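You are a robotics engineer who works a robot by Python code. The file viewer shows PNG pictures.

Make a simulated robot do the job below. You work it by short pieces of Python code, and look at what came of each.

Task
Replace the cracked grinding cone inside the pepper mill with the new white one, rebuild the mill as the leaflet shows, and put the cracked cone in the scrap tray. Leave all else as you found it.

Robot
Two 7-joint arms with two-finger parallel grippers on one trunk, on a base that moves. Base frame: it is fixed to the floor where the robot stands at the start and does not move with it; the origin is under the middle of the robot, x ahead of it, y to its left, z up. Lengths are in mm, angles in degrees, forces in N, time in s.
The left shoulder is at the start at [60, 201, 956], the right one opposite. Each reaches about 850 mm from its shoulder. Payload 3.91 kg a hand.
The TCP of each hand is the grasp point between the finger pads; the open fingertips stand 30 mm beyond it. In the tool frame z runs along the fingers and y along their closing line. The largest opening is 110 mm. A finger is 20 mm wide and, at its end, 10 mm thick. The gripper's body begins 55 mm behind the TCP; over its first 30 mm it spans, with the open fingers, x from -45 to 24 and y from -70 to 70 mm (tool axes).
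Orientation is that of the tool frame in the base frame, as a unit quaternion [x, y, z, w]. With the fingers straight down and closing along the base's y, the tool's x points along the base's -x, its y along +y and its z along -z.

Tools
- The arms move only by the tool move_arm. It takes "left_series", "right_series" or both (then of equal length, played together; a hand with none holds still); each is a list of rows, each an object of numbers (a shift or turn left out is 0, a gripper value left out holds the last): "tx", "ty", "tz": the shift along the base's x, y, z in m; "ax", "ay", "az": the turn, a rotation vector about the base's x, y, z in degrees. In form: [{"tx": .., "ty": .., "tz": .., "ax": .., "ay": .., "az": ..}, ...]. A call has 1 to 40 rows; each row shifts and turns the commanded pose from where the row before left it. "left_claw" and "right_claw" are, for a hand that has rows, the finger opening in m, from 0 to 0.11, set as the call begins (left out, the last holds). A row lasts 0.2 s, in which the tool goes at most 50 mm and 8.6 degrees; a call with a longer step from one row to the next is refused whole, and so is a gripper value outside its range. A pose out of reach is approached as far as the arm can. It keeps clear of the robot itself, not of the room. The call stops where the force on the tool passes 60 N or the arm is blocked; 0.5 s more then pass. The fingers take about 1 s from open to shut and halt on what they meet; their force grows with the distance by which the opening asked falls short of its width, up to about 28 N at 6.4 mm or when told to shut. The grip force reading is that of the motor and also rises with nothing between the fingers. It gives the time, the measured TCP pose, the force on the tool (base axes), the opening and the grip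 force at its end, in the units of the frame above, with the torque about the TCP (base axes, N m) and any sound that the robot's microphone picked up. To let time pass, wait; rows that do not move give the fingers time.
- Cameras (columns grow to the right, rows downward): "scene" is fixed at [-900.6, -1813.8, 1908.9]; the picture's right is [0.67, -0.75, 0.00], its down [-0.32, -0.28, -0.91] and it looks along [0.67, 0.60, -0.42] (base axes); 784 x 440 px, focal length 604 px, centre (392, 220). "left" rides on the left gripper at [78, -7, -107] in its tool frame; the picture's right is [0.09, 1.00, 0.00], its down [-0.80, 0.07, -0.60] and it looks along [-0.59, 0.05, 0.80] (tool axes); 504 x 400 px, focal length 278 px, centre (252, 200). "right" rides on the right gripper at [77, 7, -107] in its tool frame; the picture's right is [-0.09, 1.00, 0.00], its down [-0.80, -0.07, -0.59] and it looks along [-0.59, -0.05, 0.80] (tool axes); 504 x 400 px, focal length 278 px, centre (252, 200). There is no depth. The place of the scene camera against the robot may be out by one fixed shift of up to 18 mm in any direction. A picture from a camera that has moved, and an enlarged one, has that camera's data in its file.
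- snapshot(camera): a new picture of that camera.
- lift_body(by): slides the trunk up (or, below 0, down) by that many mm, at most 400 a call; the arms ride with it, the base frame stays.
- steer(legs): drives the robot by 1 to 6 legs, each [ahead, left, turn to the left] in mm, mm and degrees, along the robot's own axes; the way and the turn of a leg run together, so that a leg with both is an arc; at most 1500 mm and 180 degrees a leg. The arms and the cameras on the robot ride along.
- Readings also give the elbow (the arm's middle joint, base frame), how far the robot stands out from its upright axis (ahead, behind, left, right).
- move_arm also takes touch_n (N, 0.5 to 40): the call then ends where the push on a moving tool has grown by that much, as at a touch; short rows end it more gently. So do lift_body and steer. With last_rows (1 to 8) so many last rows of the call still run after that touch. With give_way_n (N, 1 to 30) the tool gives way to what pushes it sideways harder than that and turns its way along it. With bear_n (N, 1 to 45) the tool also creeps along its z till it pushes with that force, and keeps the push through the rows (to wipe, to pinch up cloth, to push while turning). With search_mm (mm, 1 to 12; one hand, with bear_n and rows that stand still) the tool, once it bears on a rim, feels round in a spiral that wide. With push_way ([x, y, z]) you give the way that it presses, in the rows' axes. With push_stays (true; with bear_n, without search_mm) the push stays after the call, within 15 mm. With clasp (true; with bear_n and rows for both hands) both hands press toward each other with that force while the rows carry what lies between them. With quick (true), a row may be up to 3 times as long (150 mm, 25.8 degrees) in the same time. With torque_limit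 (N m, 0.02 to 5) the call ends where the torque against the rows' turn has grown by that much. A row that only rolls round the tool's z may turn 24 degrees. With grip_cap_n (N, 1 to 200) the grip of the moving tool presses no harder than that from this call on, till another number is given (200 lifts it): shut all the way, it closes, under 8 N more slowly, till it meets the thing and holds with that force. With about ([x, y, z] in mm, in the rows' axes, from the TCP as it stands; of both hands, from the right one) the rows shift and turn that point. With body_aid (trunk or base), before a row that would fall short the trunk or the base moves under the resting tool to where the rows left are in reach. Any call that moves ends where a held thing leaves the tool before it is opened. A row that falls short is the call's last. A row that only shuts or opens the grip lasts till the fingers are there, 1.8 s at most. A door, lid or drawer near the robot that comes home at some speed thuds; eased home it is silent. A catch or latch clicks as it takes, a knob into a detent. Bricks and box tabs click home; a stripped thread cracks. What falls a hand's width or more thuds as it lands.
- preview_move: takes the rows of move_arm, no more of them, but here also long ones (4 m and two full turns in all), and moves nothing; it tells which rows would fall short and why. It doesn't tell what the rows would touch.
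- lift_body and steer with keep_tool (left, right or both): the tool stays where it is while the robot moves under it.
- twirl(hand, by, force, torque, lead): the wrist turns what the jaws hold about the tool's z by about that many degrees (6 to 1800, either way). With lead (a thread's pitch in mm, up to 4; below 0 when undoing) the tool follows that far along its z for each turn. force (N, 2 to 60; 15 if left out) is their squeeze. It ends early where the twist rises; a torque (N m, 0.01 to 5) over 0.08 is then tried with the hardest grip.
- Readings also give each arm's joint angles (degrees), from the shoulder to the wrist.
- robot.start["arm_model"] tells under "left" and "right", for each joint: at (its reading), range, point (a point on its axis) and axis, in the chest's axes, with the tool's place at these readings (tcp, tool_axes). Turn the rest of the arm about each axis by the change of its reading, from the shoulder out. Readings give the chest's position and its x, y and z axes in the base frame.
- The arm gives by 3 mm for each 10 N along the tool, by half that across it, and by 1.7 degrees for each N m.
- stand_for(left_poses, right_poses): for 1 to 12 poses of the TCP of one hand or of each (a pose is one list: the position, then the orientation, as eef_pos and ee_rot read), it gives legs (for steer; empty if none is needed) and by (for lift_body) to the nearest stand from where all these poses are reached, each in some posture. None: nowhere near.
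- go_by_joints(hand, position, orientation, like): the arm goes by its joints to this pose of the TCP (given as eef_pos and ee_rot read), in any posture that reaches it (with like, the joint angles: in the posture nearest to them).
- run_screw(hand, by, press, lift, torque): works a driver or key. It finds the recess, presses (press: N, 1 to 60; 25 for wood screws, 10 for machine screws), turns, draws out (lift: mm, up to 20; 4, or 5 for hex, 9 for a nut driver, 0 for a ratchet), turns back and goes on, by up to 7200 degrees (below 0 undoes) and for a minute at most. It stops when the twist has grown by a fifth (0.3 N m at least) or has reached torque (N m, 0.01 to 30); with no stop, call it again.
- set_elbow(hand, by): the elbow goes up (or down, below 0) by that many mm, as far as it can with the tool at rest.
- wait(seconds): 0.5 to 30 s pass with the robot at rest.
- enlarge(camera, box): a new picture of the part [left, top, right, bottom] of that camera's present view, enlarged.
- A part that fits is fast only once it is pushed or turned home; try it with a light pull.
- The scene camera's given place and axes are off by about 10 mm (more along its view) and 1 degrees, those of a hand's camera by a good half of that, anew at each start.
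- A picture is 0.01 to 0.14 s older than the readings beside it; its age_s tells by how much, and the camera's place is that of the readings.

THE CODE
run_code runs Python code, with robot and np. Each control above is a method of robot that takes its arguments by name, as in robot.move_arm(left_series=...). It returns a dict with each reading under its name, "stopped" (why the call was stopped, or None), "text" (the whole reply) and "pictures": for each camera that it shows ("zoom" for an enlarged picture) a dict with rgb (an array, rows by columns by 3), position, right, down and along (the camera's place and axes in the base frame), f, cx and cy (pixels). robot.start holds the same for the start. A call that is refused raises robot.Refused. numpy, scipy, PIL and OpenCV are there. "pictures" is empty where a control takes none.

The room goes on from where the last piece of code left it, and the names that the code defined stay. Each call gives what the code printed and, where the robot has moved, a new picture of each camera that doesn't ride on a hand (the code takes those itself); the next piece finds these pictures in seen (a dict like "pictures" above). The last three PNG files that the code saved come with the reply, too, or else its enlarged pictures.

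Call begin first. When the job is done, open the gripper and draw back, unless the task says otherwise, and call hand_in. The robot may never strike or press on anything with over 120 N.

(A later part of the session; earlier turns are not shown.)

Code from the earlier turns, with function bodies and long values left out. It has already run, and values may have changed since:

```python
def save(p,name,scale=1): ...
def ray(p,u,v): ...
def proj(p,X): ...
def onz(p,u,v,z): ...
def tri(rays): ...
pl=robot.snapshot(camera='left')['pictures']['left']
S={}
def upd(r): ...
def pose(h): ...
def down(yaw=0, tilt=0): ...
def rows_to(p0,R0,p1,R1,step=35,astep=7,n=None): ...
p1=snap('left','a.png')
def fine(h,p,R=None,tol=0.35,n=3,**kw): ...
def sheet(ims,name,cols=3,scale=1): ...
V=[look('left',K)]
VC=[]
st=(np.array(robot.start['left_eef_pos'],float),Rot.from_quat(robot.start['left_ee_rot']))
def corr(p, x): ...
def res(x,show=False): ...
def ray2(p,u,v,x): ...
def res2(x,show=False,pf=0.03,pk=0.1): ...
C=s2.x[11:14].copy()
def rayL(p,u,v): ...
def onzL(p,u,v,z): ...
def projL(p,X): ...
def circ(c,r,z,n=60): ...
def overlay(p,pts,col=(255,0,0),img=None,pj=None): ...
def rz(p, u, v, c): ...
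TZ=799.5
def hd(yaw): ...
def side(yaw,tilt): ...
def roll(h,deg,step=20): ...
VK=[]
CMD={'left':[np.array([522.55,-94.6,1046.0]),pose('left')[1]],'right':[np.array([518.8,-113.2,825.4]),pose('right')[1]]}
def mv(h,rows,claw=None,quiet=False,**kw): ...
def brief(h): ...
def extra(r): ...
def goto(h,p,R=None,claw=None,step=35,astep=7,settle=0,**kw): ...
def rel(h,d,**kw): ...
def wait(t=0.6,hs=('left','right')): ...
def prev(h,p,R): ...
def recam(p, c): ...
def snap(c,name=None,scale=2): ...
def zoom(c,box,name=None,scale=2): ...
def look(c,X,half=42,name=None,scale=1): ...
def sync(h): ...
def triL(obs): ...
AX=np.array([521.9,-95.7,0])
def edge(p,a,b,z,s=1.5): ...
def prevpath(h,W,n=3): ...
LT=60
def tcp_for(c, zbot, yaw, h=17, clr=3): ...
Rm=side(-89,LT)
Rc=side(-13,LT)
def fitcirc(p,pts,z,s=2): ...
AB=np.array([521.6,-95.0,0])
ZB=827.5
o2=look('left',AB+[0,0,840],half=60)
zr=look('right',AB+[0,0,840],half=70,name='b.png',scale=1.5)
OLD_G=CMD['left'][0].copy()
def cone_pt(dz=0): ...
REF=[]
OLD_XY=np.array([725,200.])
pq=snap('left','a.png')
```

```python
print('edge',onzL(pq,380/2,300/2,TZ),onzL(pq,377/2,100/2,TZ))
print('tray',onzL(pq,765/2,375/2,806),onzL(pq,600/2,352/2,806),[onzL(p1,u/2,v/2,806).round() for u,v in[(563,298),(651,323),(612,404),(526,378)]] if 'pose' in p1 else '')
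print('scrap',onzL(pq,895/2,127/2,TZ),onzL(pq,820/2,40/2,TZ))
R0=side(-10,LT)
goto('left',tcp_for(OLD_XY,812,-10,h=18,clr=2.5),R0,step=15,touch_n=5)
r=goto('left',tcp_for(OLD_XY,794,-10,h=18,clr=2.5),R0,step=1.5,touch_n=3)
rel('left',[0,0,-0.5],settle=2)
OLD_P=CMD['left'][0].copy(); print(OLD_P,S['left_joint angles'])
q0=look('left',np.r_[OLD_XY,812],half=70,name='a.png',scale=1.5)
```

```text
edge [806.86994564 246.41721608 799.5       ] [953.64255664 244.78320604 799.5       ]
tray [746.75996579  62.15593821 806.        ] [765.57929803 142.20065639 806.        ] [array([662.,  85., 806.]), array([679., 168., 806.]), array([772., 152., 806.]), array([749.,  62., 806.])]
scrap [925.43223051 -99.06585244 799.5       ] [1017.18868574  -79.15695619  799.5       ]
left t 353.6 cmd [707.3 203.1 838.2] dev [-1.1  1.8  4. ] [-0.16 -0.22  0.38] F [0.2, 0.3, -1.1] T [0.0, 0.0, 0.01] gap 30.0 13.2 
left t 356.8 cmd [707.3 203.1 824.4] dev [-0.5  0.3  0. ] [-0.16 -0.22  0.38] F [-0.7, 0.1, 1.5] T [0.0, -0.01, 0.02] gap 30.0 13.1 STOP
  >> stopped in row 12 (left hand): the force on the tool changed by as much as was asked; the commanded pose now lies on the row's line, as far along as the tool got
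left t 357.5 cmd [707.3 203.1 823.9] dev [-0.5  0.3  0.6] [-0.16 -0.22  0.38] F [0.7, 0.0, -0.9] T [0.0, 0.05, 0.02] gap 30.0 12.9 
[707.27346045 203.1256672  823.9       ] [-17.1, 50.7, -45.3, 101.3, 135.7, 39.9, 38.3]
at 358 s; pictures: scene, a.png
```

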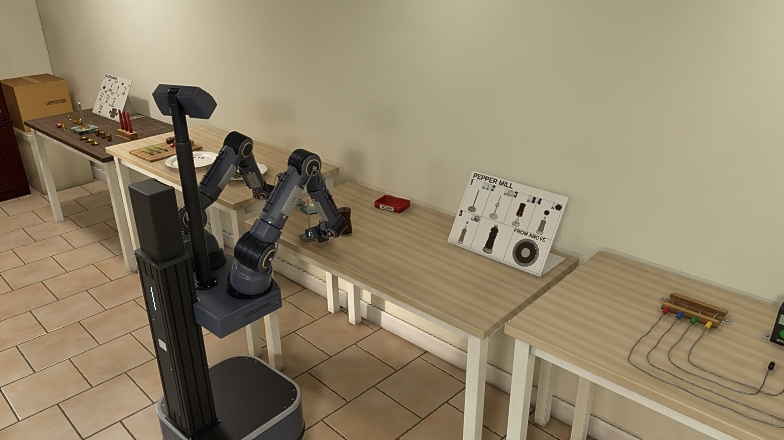

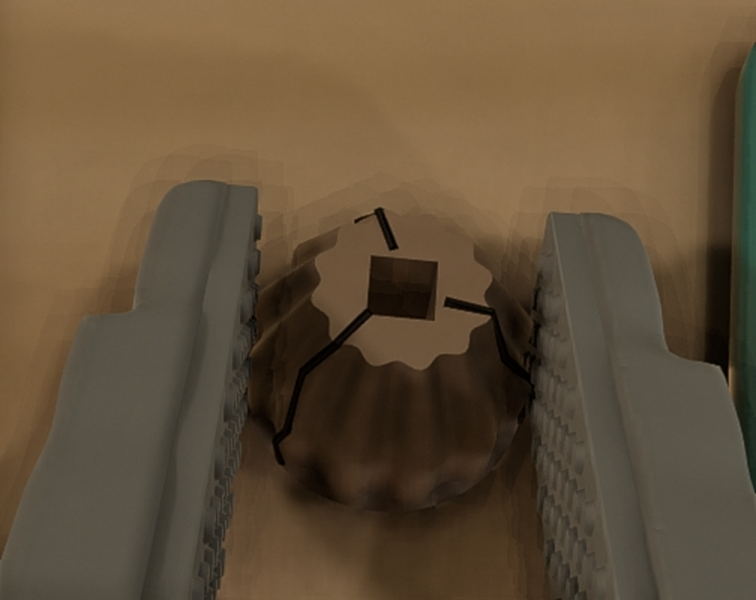

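```python
mv('left',[{}]*5,claw=42)
q1=look('left',np.r_[OLD_XY,812],half=70)
rel('left',[0,0,45],step=10)
ZT=805.0
goto('left',tcp_for(C,ZT+40,-13,h=18,clr=2.5),Rc,claw=46,step=20,settle=4)
n0=look('left',C-[0,0,8],half=60)
goto('left',tcp_for(C,ZT+18,-13,h=18,clr=2.5),Rc,step=8,settle=4)
n1=look('left',C-[0,0,8],half=60)
sheet([q1,n0,n1],'a.png',2,1.5)
```

```text
left t 359.1 cmd [707.3 203.1 823.9] dev [-0.3 -0.2  0.6] [-0.04  0.03  0.44] F [0.0, 0.0, 0.4] T [0.04, 0.0, 0.0] gap 42.0 0.0 
left t 360.6 cmd [707.3 203.1 868.9] dev [-0.7 -1.3 -0.3] [-0.04  0.03  0.44] F [0.1, 0.3, -0.5] T [0.0, -0.02, 0.01] gap 42.0 0.1 
left t 362.5 cmd [699.  118.7 871.2] dev [-0.4 -1.2  0.4] [-0.2   0.13  0.28] F [0.7, 0.4, -0.5] T [0.0, 0.01, -0.03] gap 46.3 0.0 
left t 364.0 cmd [699.  118.7 849.2] dev [ 0.2 -0.8  1.2] [-0.2   0.13  0.28] F [-0.5, 0.3, 0.1] T [0.02, 0.0, 0.0] gap 46.3 0.1
at 364 s; pictures: scene, a.png
```

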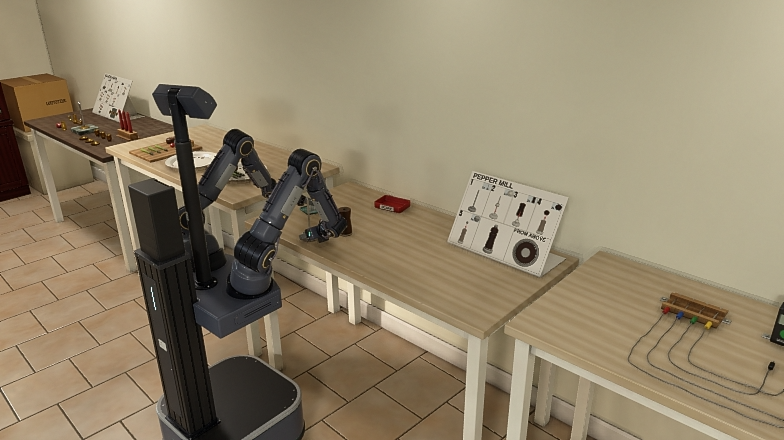

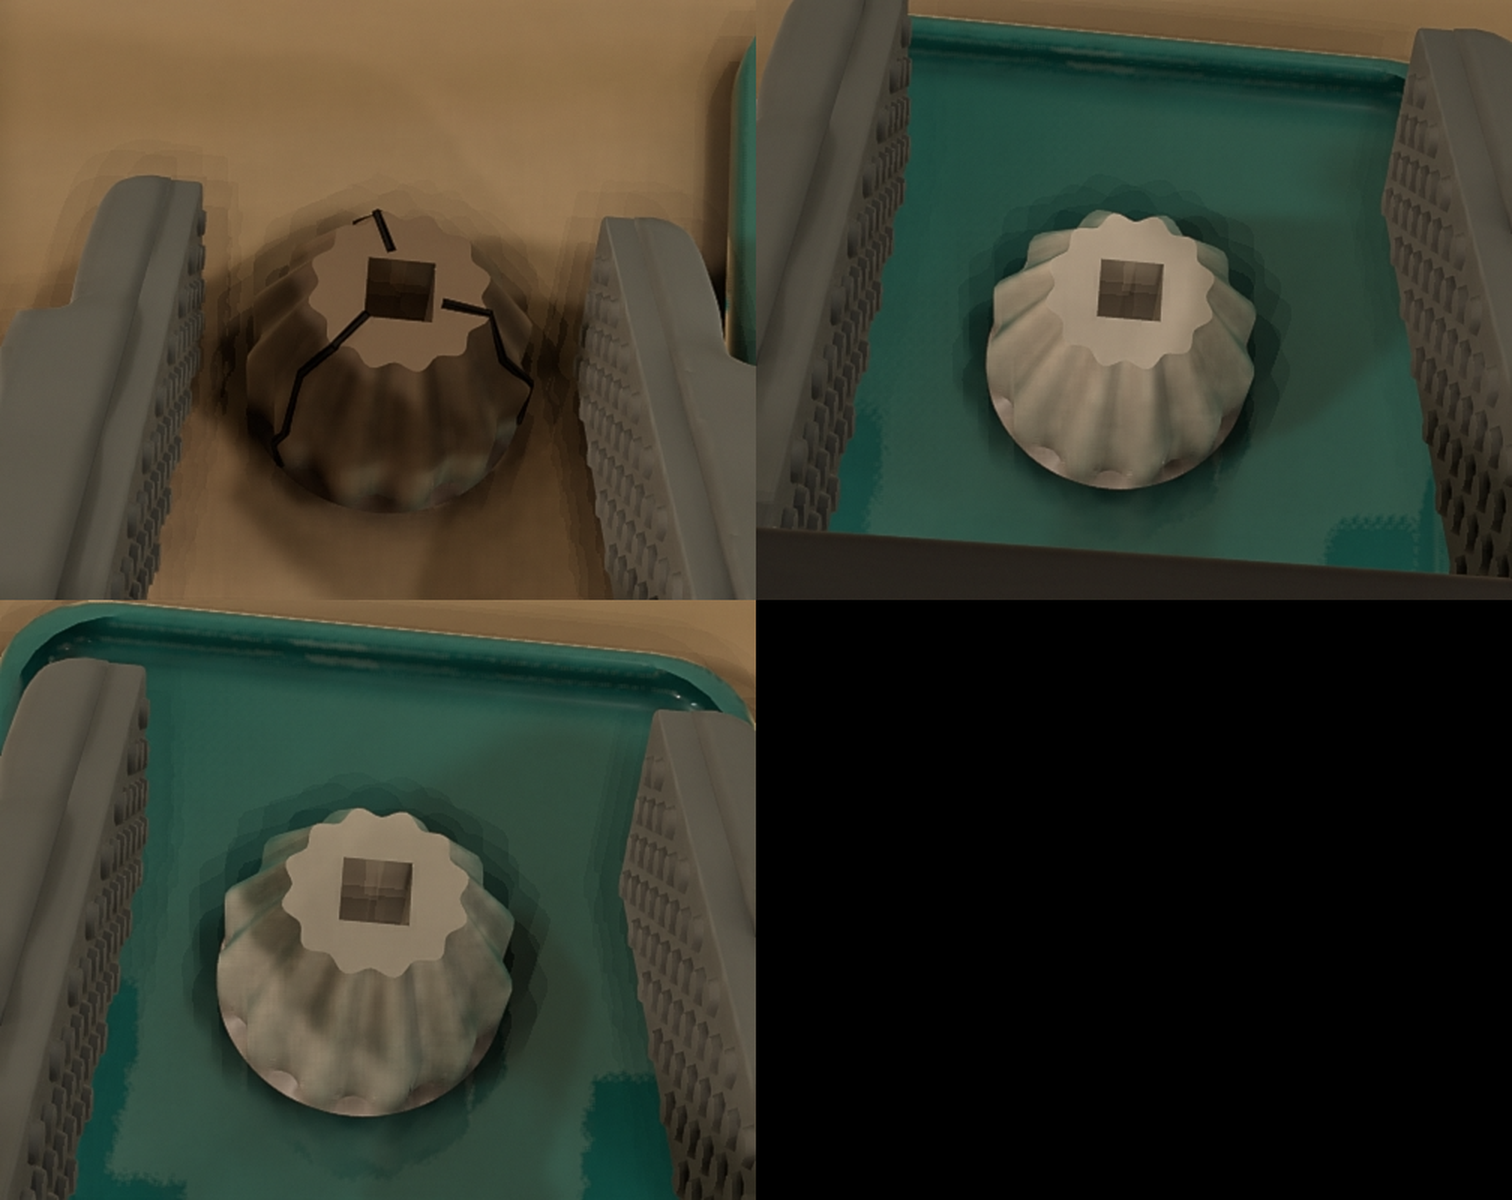

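```python
def hole(p,cs,s,z,yaw):
    Q=np.array([onzL(p,a/s,b/s,z) for a,b in cs]); D=np.roll(Q,-1,0)-Q
    ang=(np.degrees(np.arctan2(D[:,1],D[:,0]))-yaw+45)%90-45
    c=Q.mean(0); d=c-p['pose'][0]
    print('centre',c.round(2),'fwd/left/up',np.round([d@hd(yaw),d@hd(yaw+90),d[2]],2),'sides',np.linalg.norm(D,axis=1).round(2),'turn',ang.round(1),ang.mean().round(1))
    return c
hole(REF[2],[(310,210),(377,217),(374,275),(305,268)],1.3,REF[2]['pose'][0][2]-4.2,-89)
hole(q0,[(371,255),(438,261),(435,321),(368,314)],1.5,q0['pose'][0][2]-4.2,-10)
for z in (823,825,827):
    hole(n0,[(344,259),(408,263),(406,321),(342,317)],1.5,z,-13)
    hole(n1,[(344,258),(412,263),(409,326),(339,319)],1.5,z,-13)
```

```text
centre [ 520.42  -92.95 1007.46] fwd/left/up [15.43 -1.13 -4.2 ] sides [6.79 6.69 6.86 6.69] turn [-1.1 -0.5 -1.1 -1. ] -0.9
centre [722.15 198.46 819.7 ] fwd/left/up [15.46 -2.01 -4.2 ] sides [6.83 6.97 6.71 6.84] turn [-0.2 -0.3 -1.3  0.8] -0.2
centre [716.35 115.15 823.  ] fwd/left/up [ 17.71   0.42 -48.16] sides [7.1  6.98 7.   6.96] turn [1.2 1.  1.1 1.9] 1.3
centre [715.84 115.28 823.  ] fwd/left/up [ 17.18   0.43 -26.16] sides [6.77 6.94 6.87 6.73] turn [ 0.6  0.1 -1.2 -0.6] -0.3
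centre [715.5  115.43 825.  ] fwd/left/up [ 16.81   0.51 -46.16] sides [7.02 6.9  6.91 6.88] turn [1.2 1.  1.1 1.9] 1.3
centre [714.88 115.6  825.  ] fwd/left/up [ 16.17   0.52 -24.16] sides [6.68 6.85 6.77 6.64] turn [ 0.6  0.1 -1.2 -0.6] -0.3
centre [714.65 115.72 827.  ] fwd/left/up [ 15.92   0.6  -44.16] sides [6.93 6.81 6.83 6.8 ] turn [1.2 1.  1.1 1.9] 1.3
centre [713.92 115.91 827.  ] fwd/left/up [ 15.17   0.62 -22.16] sides [6.59 6.75 6.68 6.55] turn [ 0.6  0.1 -1.2 -0.6] -0.3
at 364 s; pictures: none, as the robot has not moved
```

```python
def camM(p): return np.c_[p['right'],p['down'],p['along']]
Rt=st[1].as_matrix(); MR=Rt.T@camM(pl); MP=Rt.T@(np.array(pl['position'])-st[0]); print(MP,MR.round(4))
def toolcam(p,P,R):
    q=dict(p); Rm_=R.as_matrix(); A=Rm_@MR
    q['position']=np.array(P,float)+Rm_@MP; q['right'],q['down'],q['along']=A[:,0],A[:,1],A[:,2]; q['pose']=(np.array(P,float),R); return q
Z=np.zeros(3)
def inhand(p,cs,s,up): 
    return hole(toolcam(p,Z,side(0,LT)),cs,s,up,0)
inhand(REF[2],[(310,210),(377,217),(374,275),(305,268)],1.3,-4.2)
inhand(q0,[(371,255),(438,261),(435,321),(368,314)],1.5,-4.2)
inhand(q1,[(368,257),(435,263),(432,322),(365,315)],1.5,-4.2)
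for up in(-24,-26):
    inhand(n1,[(344,258),(412,263),(409,326),(339,319)],1.5,up)
# finger tips' upper corners in REF[2] and q0
for p,s,a,b in [(REF[2],1.3,(193,140),(490,166)),(q0,1.5,(256,186),(553,213))]:
    t=toolcam(p,Z,side(0,LT)); print(onzL(t,a[0]/s,a[1]/s,-6.4).round(2),onzL(t,b[0]/s,b[1]/s,-6.4).round(2))
```

```text
[  77.02569432   -6.7343143  -105.86000862] [[ 0.0868 -0.8012 -0.592 ]
 [ 0.9962  0.0698  0.0515]
 [-0.     -0.5944  0.8042]]
centre [16.57 -0.33 -4.2 ] fwd/left/up [16.57 -0.33 -4.2 ] sides [6.75 6.64 6.82 6.65] turn [-1.6 -0.6 -1.5 -1.2] -1.2
centre [16.62 -0.37 -4.2 ] fwd/left/up [16.62 -0.37 -4.2 ] sides [6.82 6.94 6.69 6.82] turn [-0.6 -0.6 -1.7  0.5] -0.6
centre [16.42 -0.08 -4.2 ] fwd/left/up [16.42 -0.08 -4.2 ] sides [6.81 6.82 6.69 6.69] turn [-0.6 -0.5 -1.7  0.5] -0.6
centre [ 16.85   0.41 -24.  ] fwd/left/up [ 16.85   0.41 -24.  ] sides [6.66 6.84 6.75 6.63] turn [ 0.2 -0.1 -1.6 -0.9] -0.6
centre [ 17.86   0.32 -26.  ] fwd/left/up [ 17.86   0.32 -26.  ] sides [6.75 6.93 6.85 6.72] turn [ 0.2 -0.1 -1.6 -0.9] -0.6
[28.61 15.44 -6.4 ] [ 28.42 -15.57  -6.4 ]
[28.7  15.41 -6.4 ] [ 28.39 -15.95  -6.4 ]
at 364 s; pictures: none, as the robot has not moved
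```

```python
print(np.mean([v['pose'][1].inv().apply(np.array(v['position'])-v['pose'][0]) for v in V+VC+VK],0), np.std([v['pose'][1].inv().apply(np.array(v['position'])-v['pose'][0]) for v in V+VC+VK],0))
tgt=CMD['left'][0]+0.7*hd(-13)+0.5*hd(77); tgt[2]=828.5
r=goto('left',tgt,Rc,step=2,touch_n=3)
wait(0.5,['left'])
n2=look('left',np.r_[C[:2],815],half=60,name='a.png',scale=1.5)
```

```text
[  77.33016936   -6.82345669 -106.47779109] [1.06704932 0.50315353 1.18017917]
left t 366.6 cmd [699.8 119.1 828.5] dev [-0.3  0.2 -0.2] [-0.2   0.13  0.28] F [-0.2, 0.4, 0.7] T [-0.01, 0.04, -0.03] gap 46.3 0.1 
left t 367.1 cmd [699.8 119.1 828.5] dev [-0.4  0.2 -0.2] [-0.2   0.13  0.28] F [-0.2, -0.3, 0.0] T [-0.01, -0.01, 0.01] gap 46.3 0.0
at 367 s; pictures: scene, a.png
```

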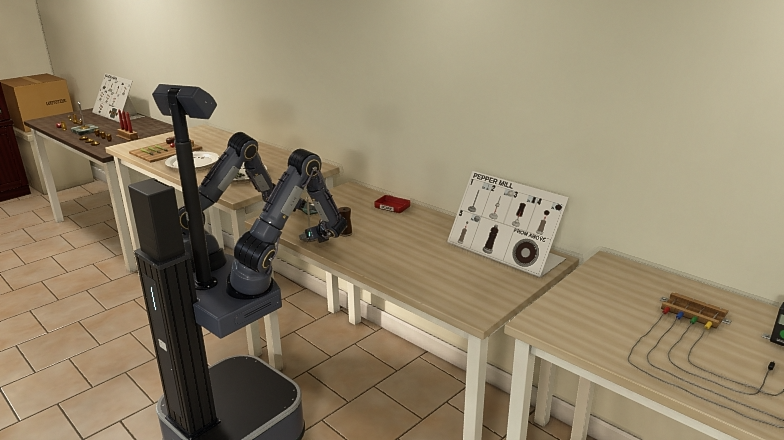

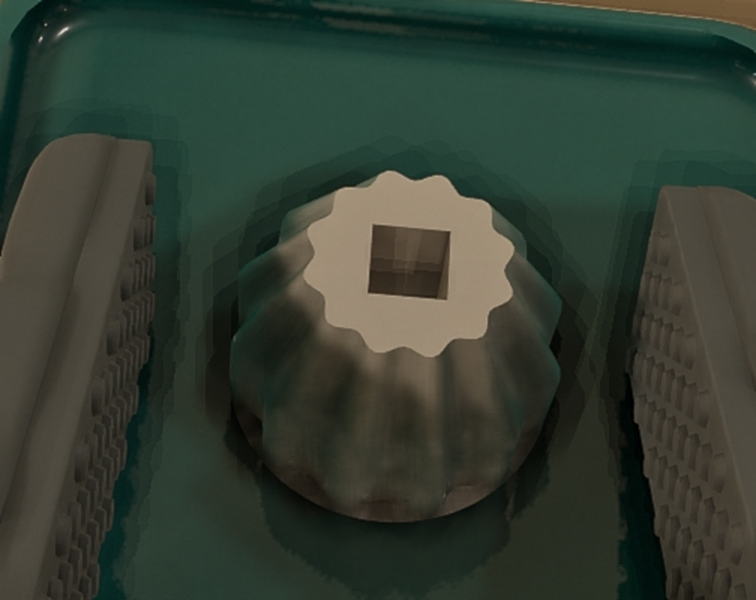

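```python
inhand(n2,[(372,225),(451,231),(447,300),(367,292)],1.5,-4.2)
def boxof(p):
    k=p['f']/277.9; l=252-p['cx']/k; t=200-p['cy']/k; return [l,t,l+504/k,t+400/k]
BX=boxof(REF[2]); print(BX)
mv('left',[{}]*6,claw=0,grip_cap_n=5)
mv('left',[{}]*3,claw=0,grip_cap_n=16)
wait(0.5,['left'])
NEW_G=CMD['left'][0].copy()
r=rel('left',[0,0,15],step=3,touch_n=6,settle=2)
n3=zoom('left',BX); print(boxof(n3))
mix=(0.5*n3['rgb']+0.5*np.clip(REF[2]['rgb']*1.5,0,255)).astype(np.uint8)
sheet([REF[2],n3,mix],'a.png',2,1.5)
```

```text
centre [17.11 -0.53 -4.2 ] fwd/left/up [17.11 -0.53 -4.2 ] sides [6.89 6.87 6.86 6.66] turn [ 0.3 -1.  -1.4 -0.7] -0.7
[190.9905912596401, 124.86936589545844, 311.0091002570694, 220.12215081405313]
left t 370.1 cmd [699.8 119.1 828.5] dev [-0.7  0.   0.1] [-0.34 -0.21  0.23] F [1.7, 0.0, 2.0] T [-0.03, -0.03, 0.01] gap 30.7 6.1 
left t 370.8 cmd [699.8 119.1 828.5] dev [-0.1  0.   0.1] [-0.06 -0.04  0.23] F [-0.7, 0.0, 3.9] T [-0.03, -0.01, 0.0] gap 30.0 15.3 
left t 371.3 cmd [699.8 119.1 828.5] dev [-0.1  0.   0.1] [-0.06 -0.04  0.23] F [-0.8, 0.5, 3.3] T [-0.04, -0.04, -0.01] gap 30.0 15.9 
left t 372.9 cmd [699.8 119.1 843.5] dev [ 0.6 -1.3 -1.9] [-0.03  0.27  0.24] F [-1.1, 0.2, -0.1] T [-0.03, 0.05, -0.01] gap 30.0 16.5 
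[190.9905912596401, 124.86936589545844, 311.0091002570694, 220.12215081405313]
at 373 s; pictures: scene, a.png
```

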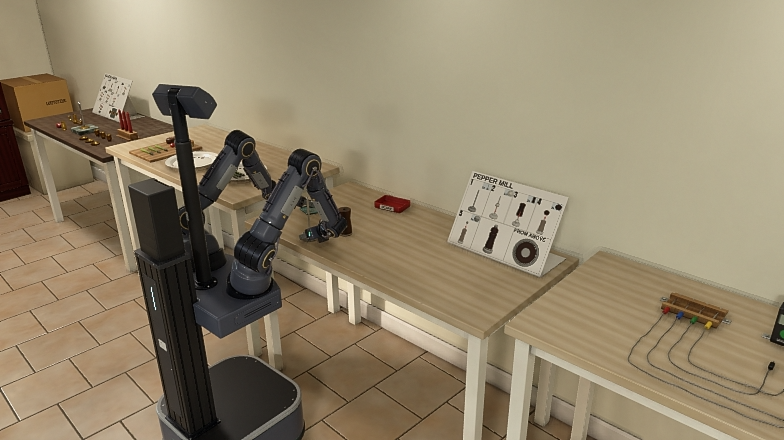

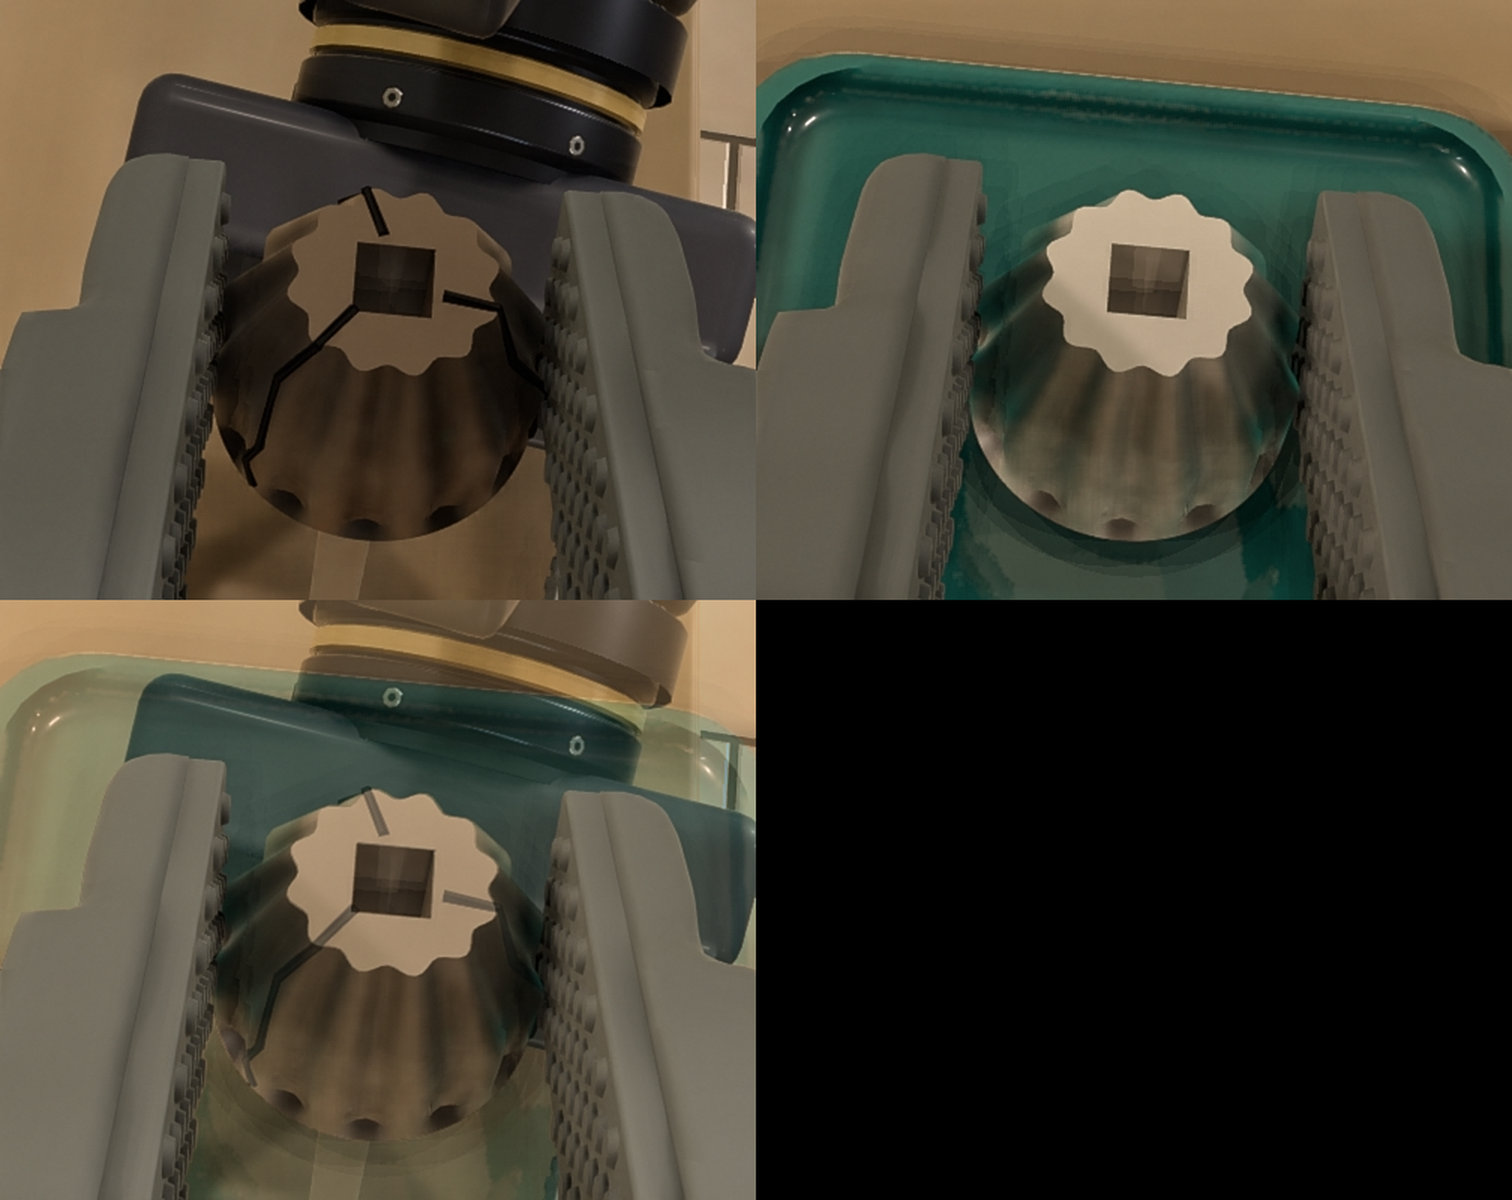

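```python
goto('left',[690,125,910],Rc,step=20)
goto('left',[620,80,1000],side(-45,LT),step=25,astep=5)
goto('left',[540,0,1020],side(-80,LT),step=25,astep=5)
goto('left',[521.3,-42.5,1011.7],Rm,step=10,settle=4)
print(S['left_joint angles'])
n4=zoom('left',boxof(REF[3]))
mix=(0.5*n4['rgb']+0.5*REF[3]['rgb']).astype(np.uint8)
sheet([REF[3],n4,mix],'a.png',2,1.5)
```

```text
left t 374.1 cmd [690. 125. 910.] dev [ 2.5  1.1 -0.4] [-0.07  0.27  0.09] F [0.6, -0.6, -0.2] T [-0.01, 0.02, 0.06] gap 30.0 15.8 
left t 376.0 cmd [ 620.   80. 1000.] dev [1.8 2.3 0.7] [-0.26  0.05  0.34] F [-1.2, 0.2, -0.3] T [0.02, 0.03, 0.0] gap 30.0 16.0 
left t 378.1 cmd [ 540.   -0. 1020.] dev [-0.5 -2.1 -0.4] [0.2  0.08 0.18] F [0.3, 0.8, -0.1] T [-0.01, -0.01, 0.04] gap 30.0 15.6 
left t 380.0 cmd [ 521.3  -42.5 1011.7] dev [ 2.1 -0.3 -1. ] [0.02 0.32 0.03] F [0.4, -0.6, -0.7] T [0.03, -0.01, 0.02] gap 30.0 15.1 
[-32.2, 24.3, -32.1, 100.0, 57.9, 69.5, 66.7]
at 380 s; pictures: scene, a.png
```

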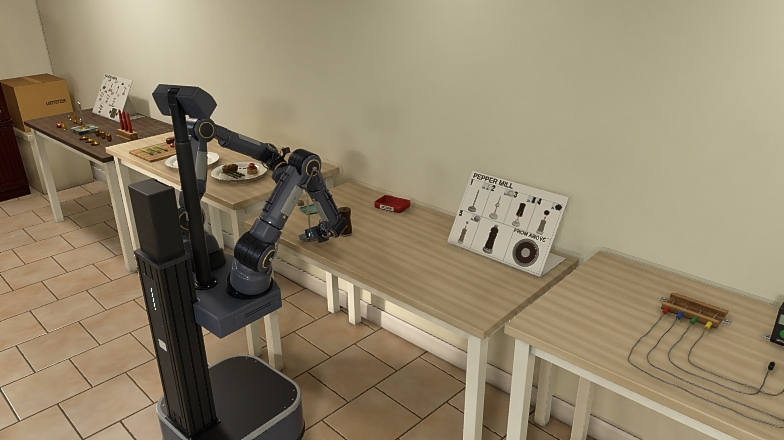

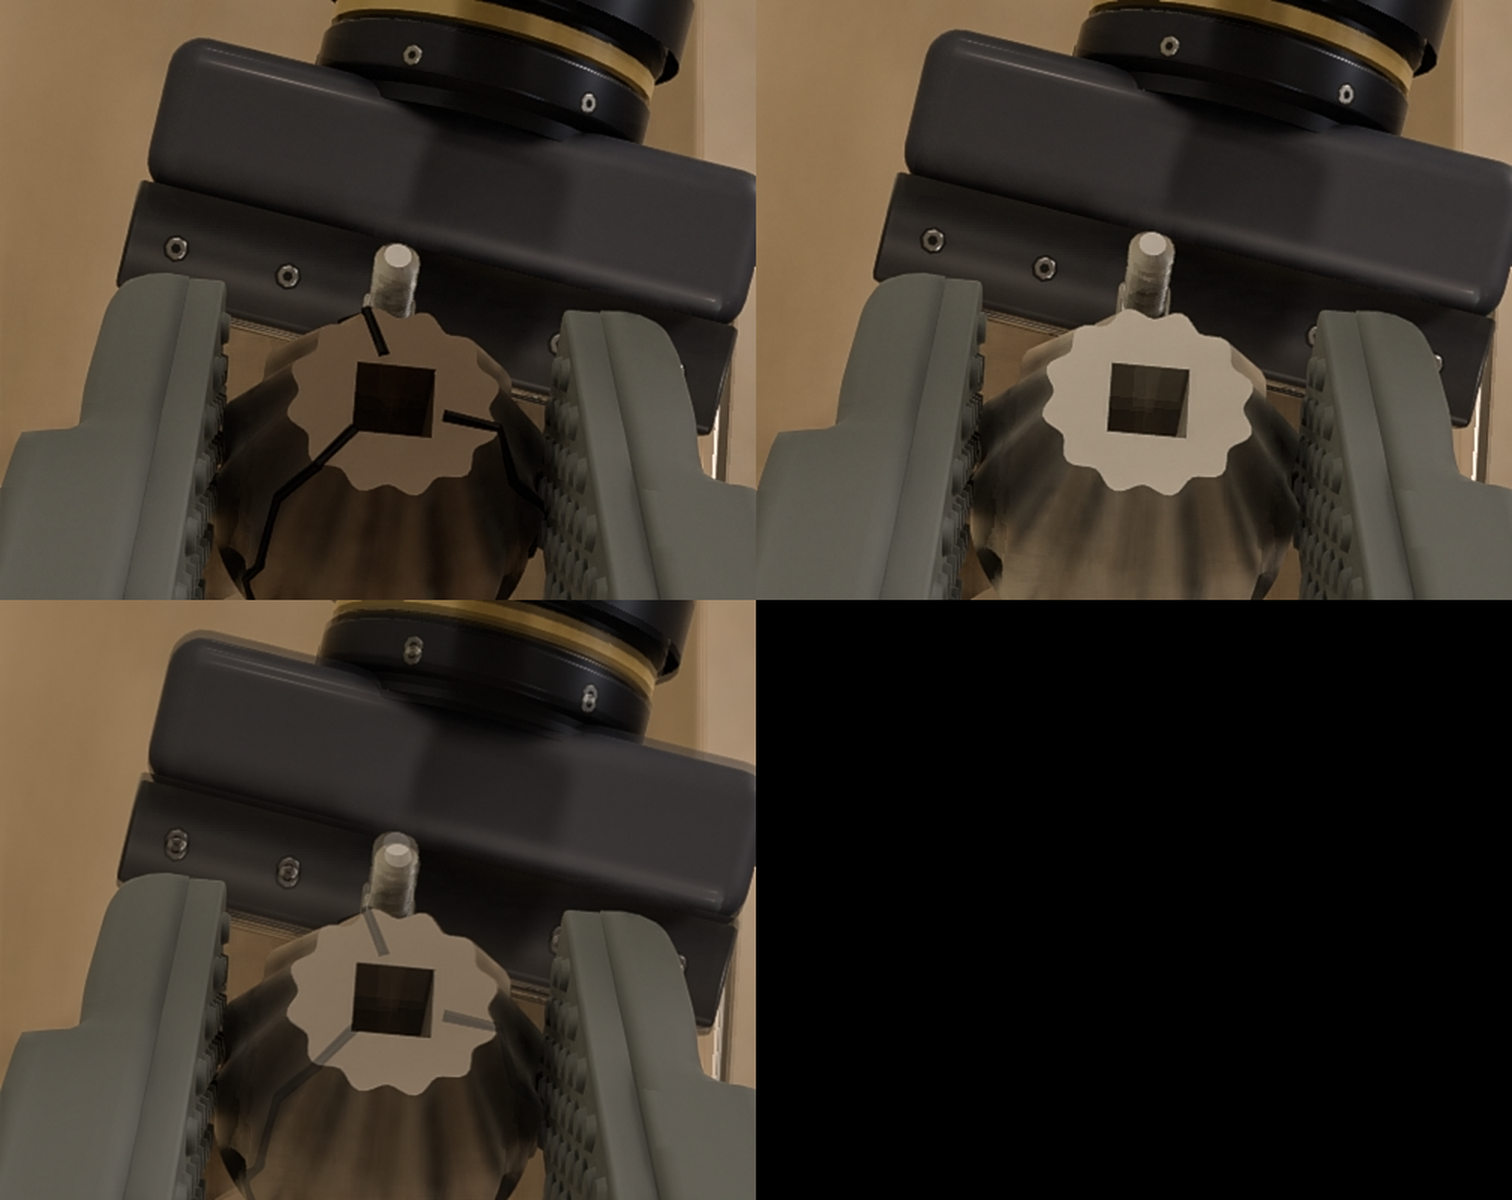

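```python
goto('left',[521.7,-60,1017],Rm,step=8)
goto('left',[521.7,-78.1,1017],Rm,step=5)
goto('left',[521.7,-78.1,1011.7],Rm,step=2,touch_n=3,settle=2)
n5=zoom('left',BX)
mix=(0.5*n5['rgb']+0.5*REF[2]['rgb']).astype(np.uint8)
r=goto('left',[521.7,-78.1,1001],Rm,step=1,touch_n=3)
wait(0.5)
n6=zoom('left',BX)
sheet([REF[2],n5,mix,n6],'a.png',2,1.5)
zs2=look('scene',AX+[0,0,975],half=25,name='b.png',scale=1.3)
```

```text
left t 381.0 cmd [ 521.7  -60.  1017. ] dev [-0.2 -1.7 -0.4] [0.02 0.32 0.03] F [0.2, -0.9, -0.8] T [0.02, 0.03, 0.02] gap 30.0 15.6 
left t 382.2 cmd [ 521.7  -78.1 1017. ] dev [-0.5 -1.4 -0.8] [0.02 0.32 0.03] F [-0.5, 0.3, -0.2] T [-0.02, 0.0, 0.01] gap 30.0 15.6 
left t 383.3 cmd [ 521.7  -78.1 1011.7] dev [ 0.5 -1.5  0.5] [0.02 0.32 0.03] F [1.5, -0.1, -0.2] T [0.04, 0.01, -0.03] gap 30.0 15.4 
left t 385.9 cmd [ 521.7  -78.1 1001. ] dev [ 0.5 -0.3 -1.1] [0.02 0.32 0.03] F [0.6, -0.4, -0.8] T [0.01, -0.01, 0.0] gap 30.0 15.4 
left t 386.4 cmd [ 521.7  -78.1 1001. ] dev [ 0.5 -0.3 -1. ] [0.02 0.32 0.03] F [0.1, -0.9, -1.2] T [0.01, 0.0, -0.01] gap 30.0 16.1 
right t 386.4 cmd [ 518.8 -113.2  825.4] dev [-0.6  1.4  0.2] [-0.46  0.21  0.19] F [-0.4, -1.3, 0.1] T [0.04, -0.01, -0.05] gap 71.1 27.3
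at 386 s; pictures: scene, a.png, b.png
```

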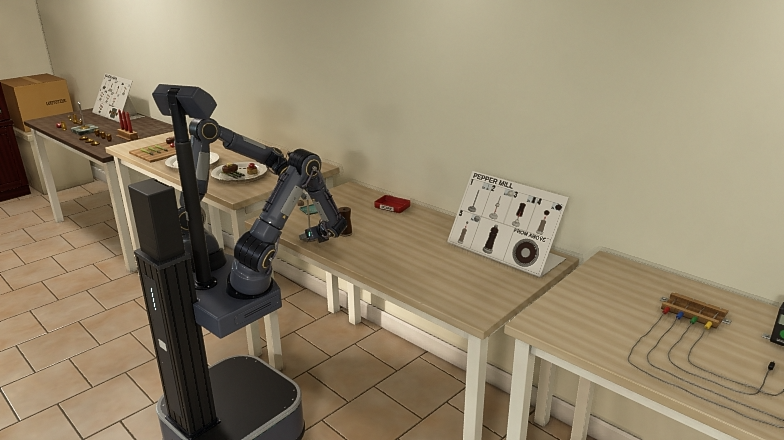

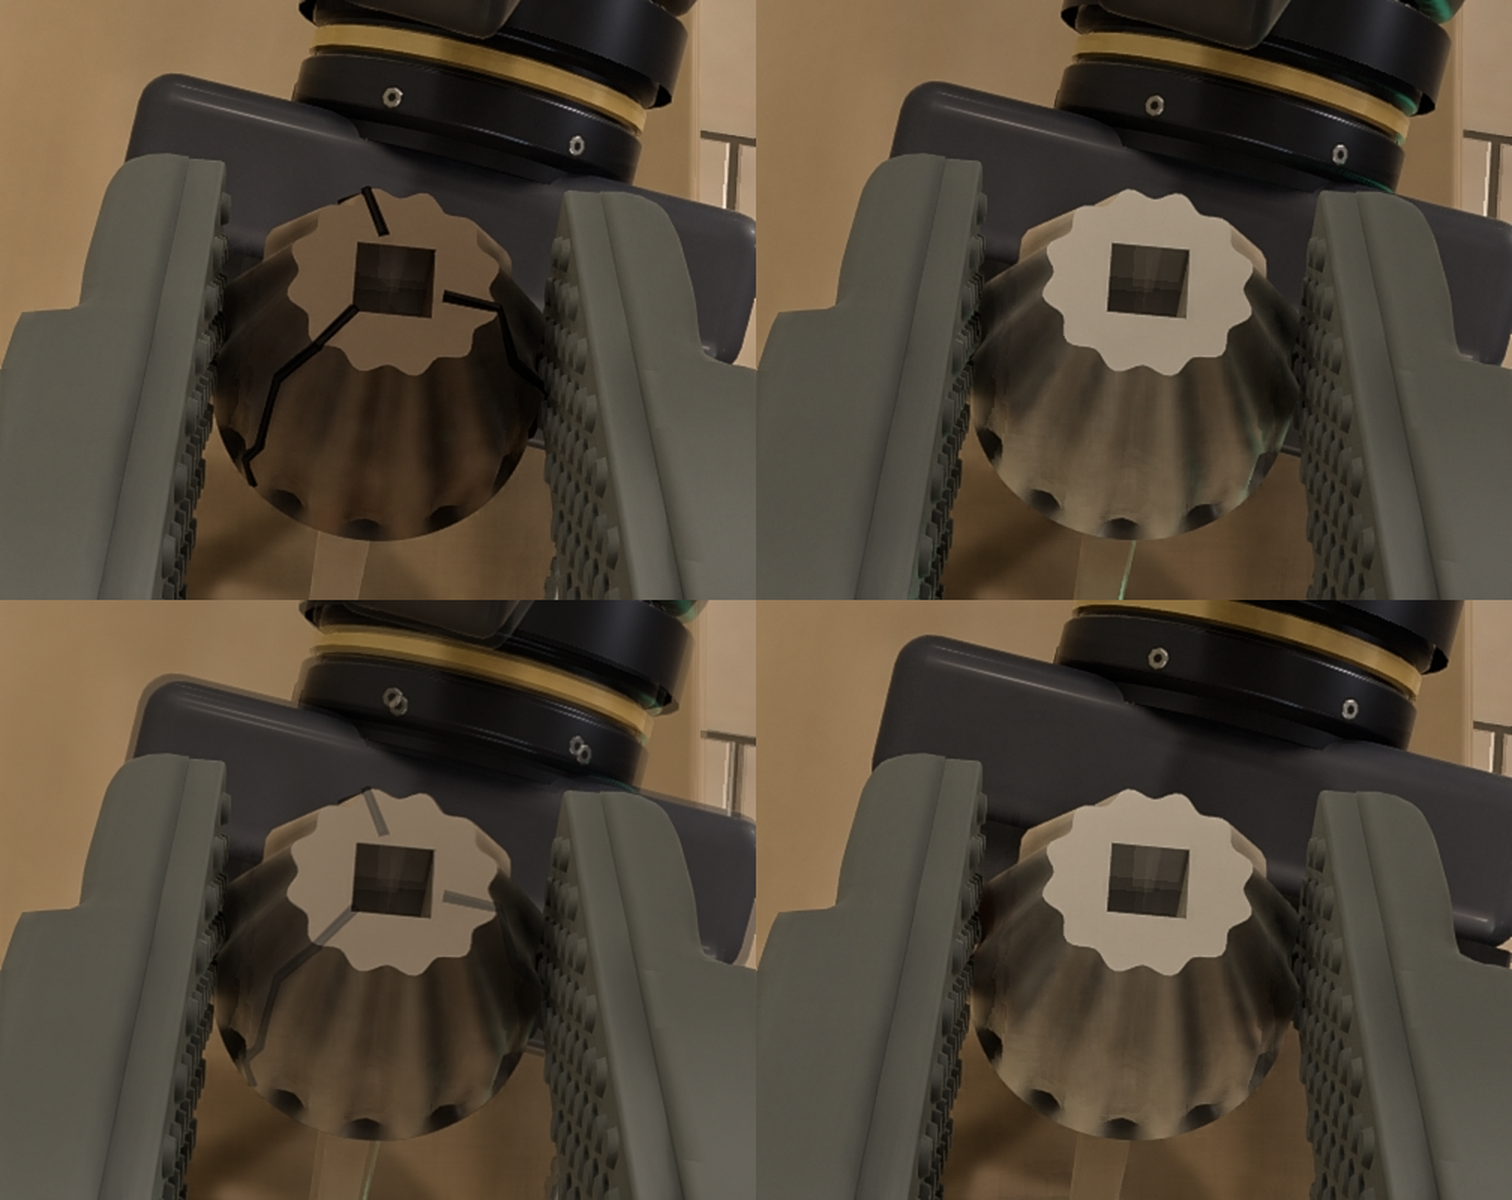

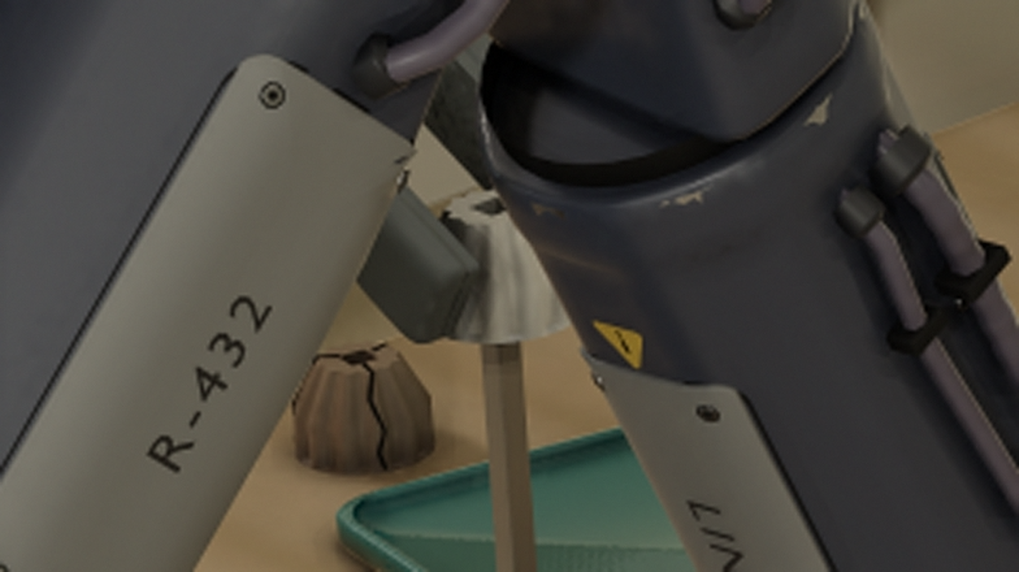

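```python
r=goto('left',[521.6,-77.7,999],Rm,step=1,touch_n=3)
if not r['stopped']: r=goto('left',[521.6,-77.7,973.7],Rm,step=1,touch_n=3.5)
wait(0.5)
n7=zoom('left',boxof(REF[0]))
sheet([REF[0],n7],'a.png',2,1.5)
```

```text
left t 387.2 cmd [521.6 -77.7 999. ] dev [-0.5 -1.1  0.3] [0.02 0.32 0.03] F [0.5, -0.2, 0.3] T [0.01, -0.01, 0.01] gap 30.0 16.1 
left t 392.7 cmd [521.6 -77.7 973.7] dev [-0.1 -0.3 -2.6] [0.09 0.25 0.07] F [0.9, 0.1, -0.3] T [0.03, -0.05, 0.0] gap 30.0 15.2 
left t 393.2 cmd [521.6 -77.7 973.7] dev [-0.2 -0.4 -2.6] [0.02 0.32 0.03] F [0.0, 0.8, -1.0] T [0.04, 0.01, -0.01] gap 30.0 16.3 
right t 393.2 cmd [ 518.8 -113.2  825.4] dev [-0.6  1.4  0.2] [-0.46  0.21  0.19] F [-0.7, -1.1, -0.2] T [0.09, 0.05, 0.07] gap 71.1 27.4
at 393 s; pictures: scene, a.png
```

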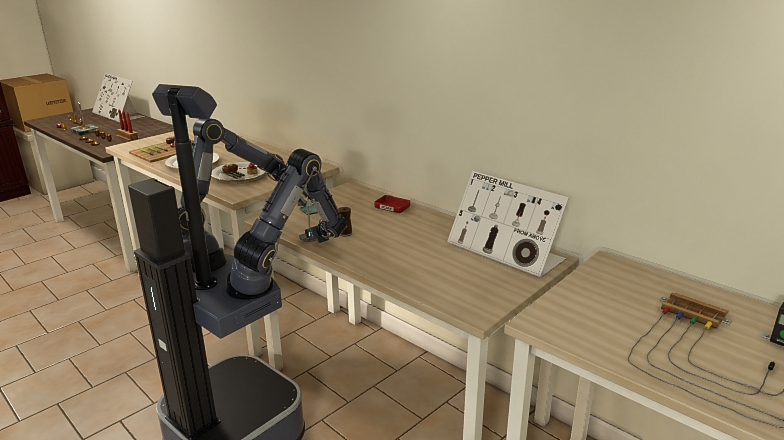

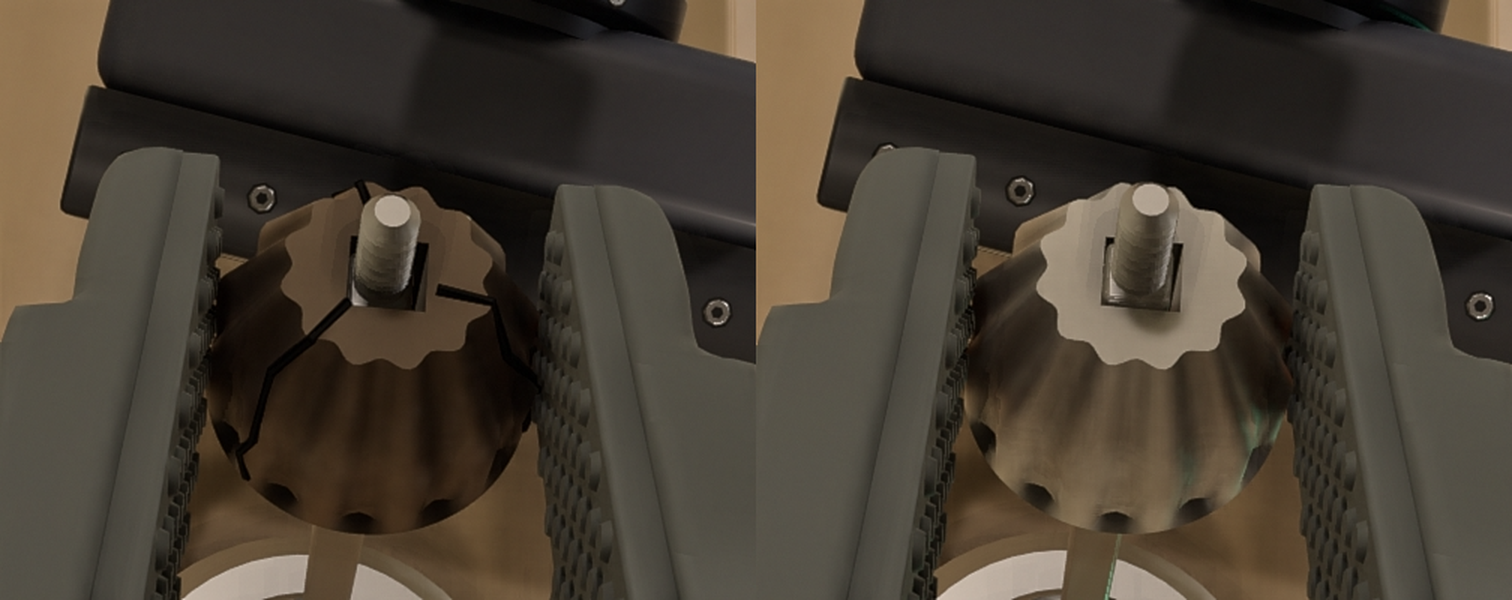

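```python
r=goto('left',[521.5,-77.0,864],Rm,step=4,touch_n=4)
if not r['stopped']: r=goto('left',[521.5,-77.0,849],Rm,step=1,touch_n=4)
wait(0.5)
n8=zoom('left',boxof(o2))
sheet([o2,n8],'a.png',2,1.5)
zr2=zoom('right',boxof(zr)); sheet([zr,zr2],'b.png',2,1.5)
```

```text
left t 399.2 cmd [521.5 -77.  864. ] dev [-0.5 -0.9  0.4] [-0.28  0.24  0.07] F [0.6, -0.9, -0.5] T [0.01, -0.01, 0.0] gap 30.0 15.0 
left t 402.1 cmd [521.5 -77.  855.1] dev [ 1.   0.8 -0. ] [-0.1   0.29  0.14] F [-1.1, 0.6, -0.5] T [-0.02, 0.0, 0.0] gap 30.0 15.9 STOP
  >> stopped in row 12 (left hand): the force on the tool changed by as much as was asked; the commanded pose now lies on the row's line, as far along as the tool got
left t 402.6 cmd [521.5 -77.  855.1] dev [ 1.   0.8 -0. ] [-0.09  0.15  0.23] F [-1.0, 0.4, -0.7] T [-0.02, -0.01, -0.03] gap 30.0 15.2 
right t 402.6 cmd [ 518.8 -113.2  825.4] dev [-0.5  1.3  0.2] [-0.46  0.21  0.19] F [0.1, 1.3, -0.1] T [0.06, 0.0, -0.02] gap 71.1 27.2
at 403 s; pictures: scene, a.png, b.png
```

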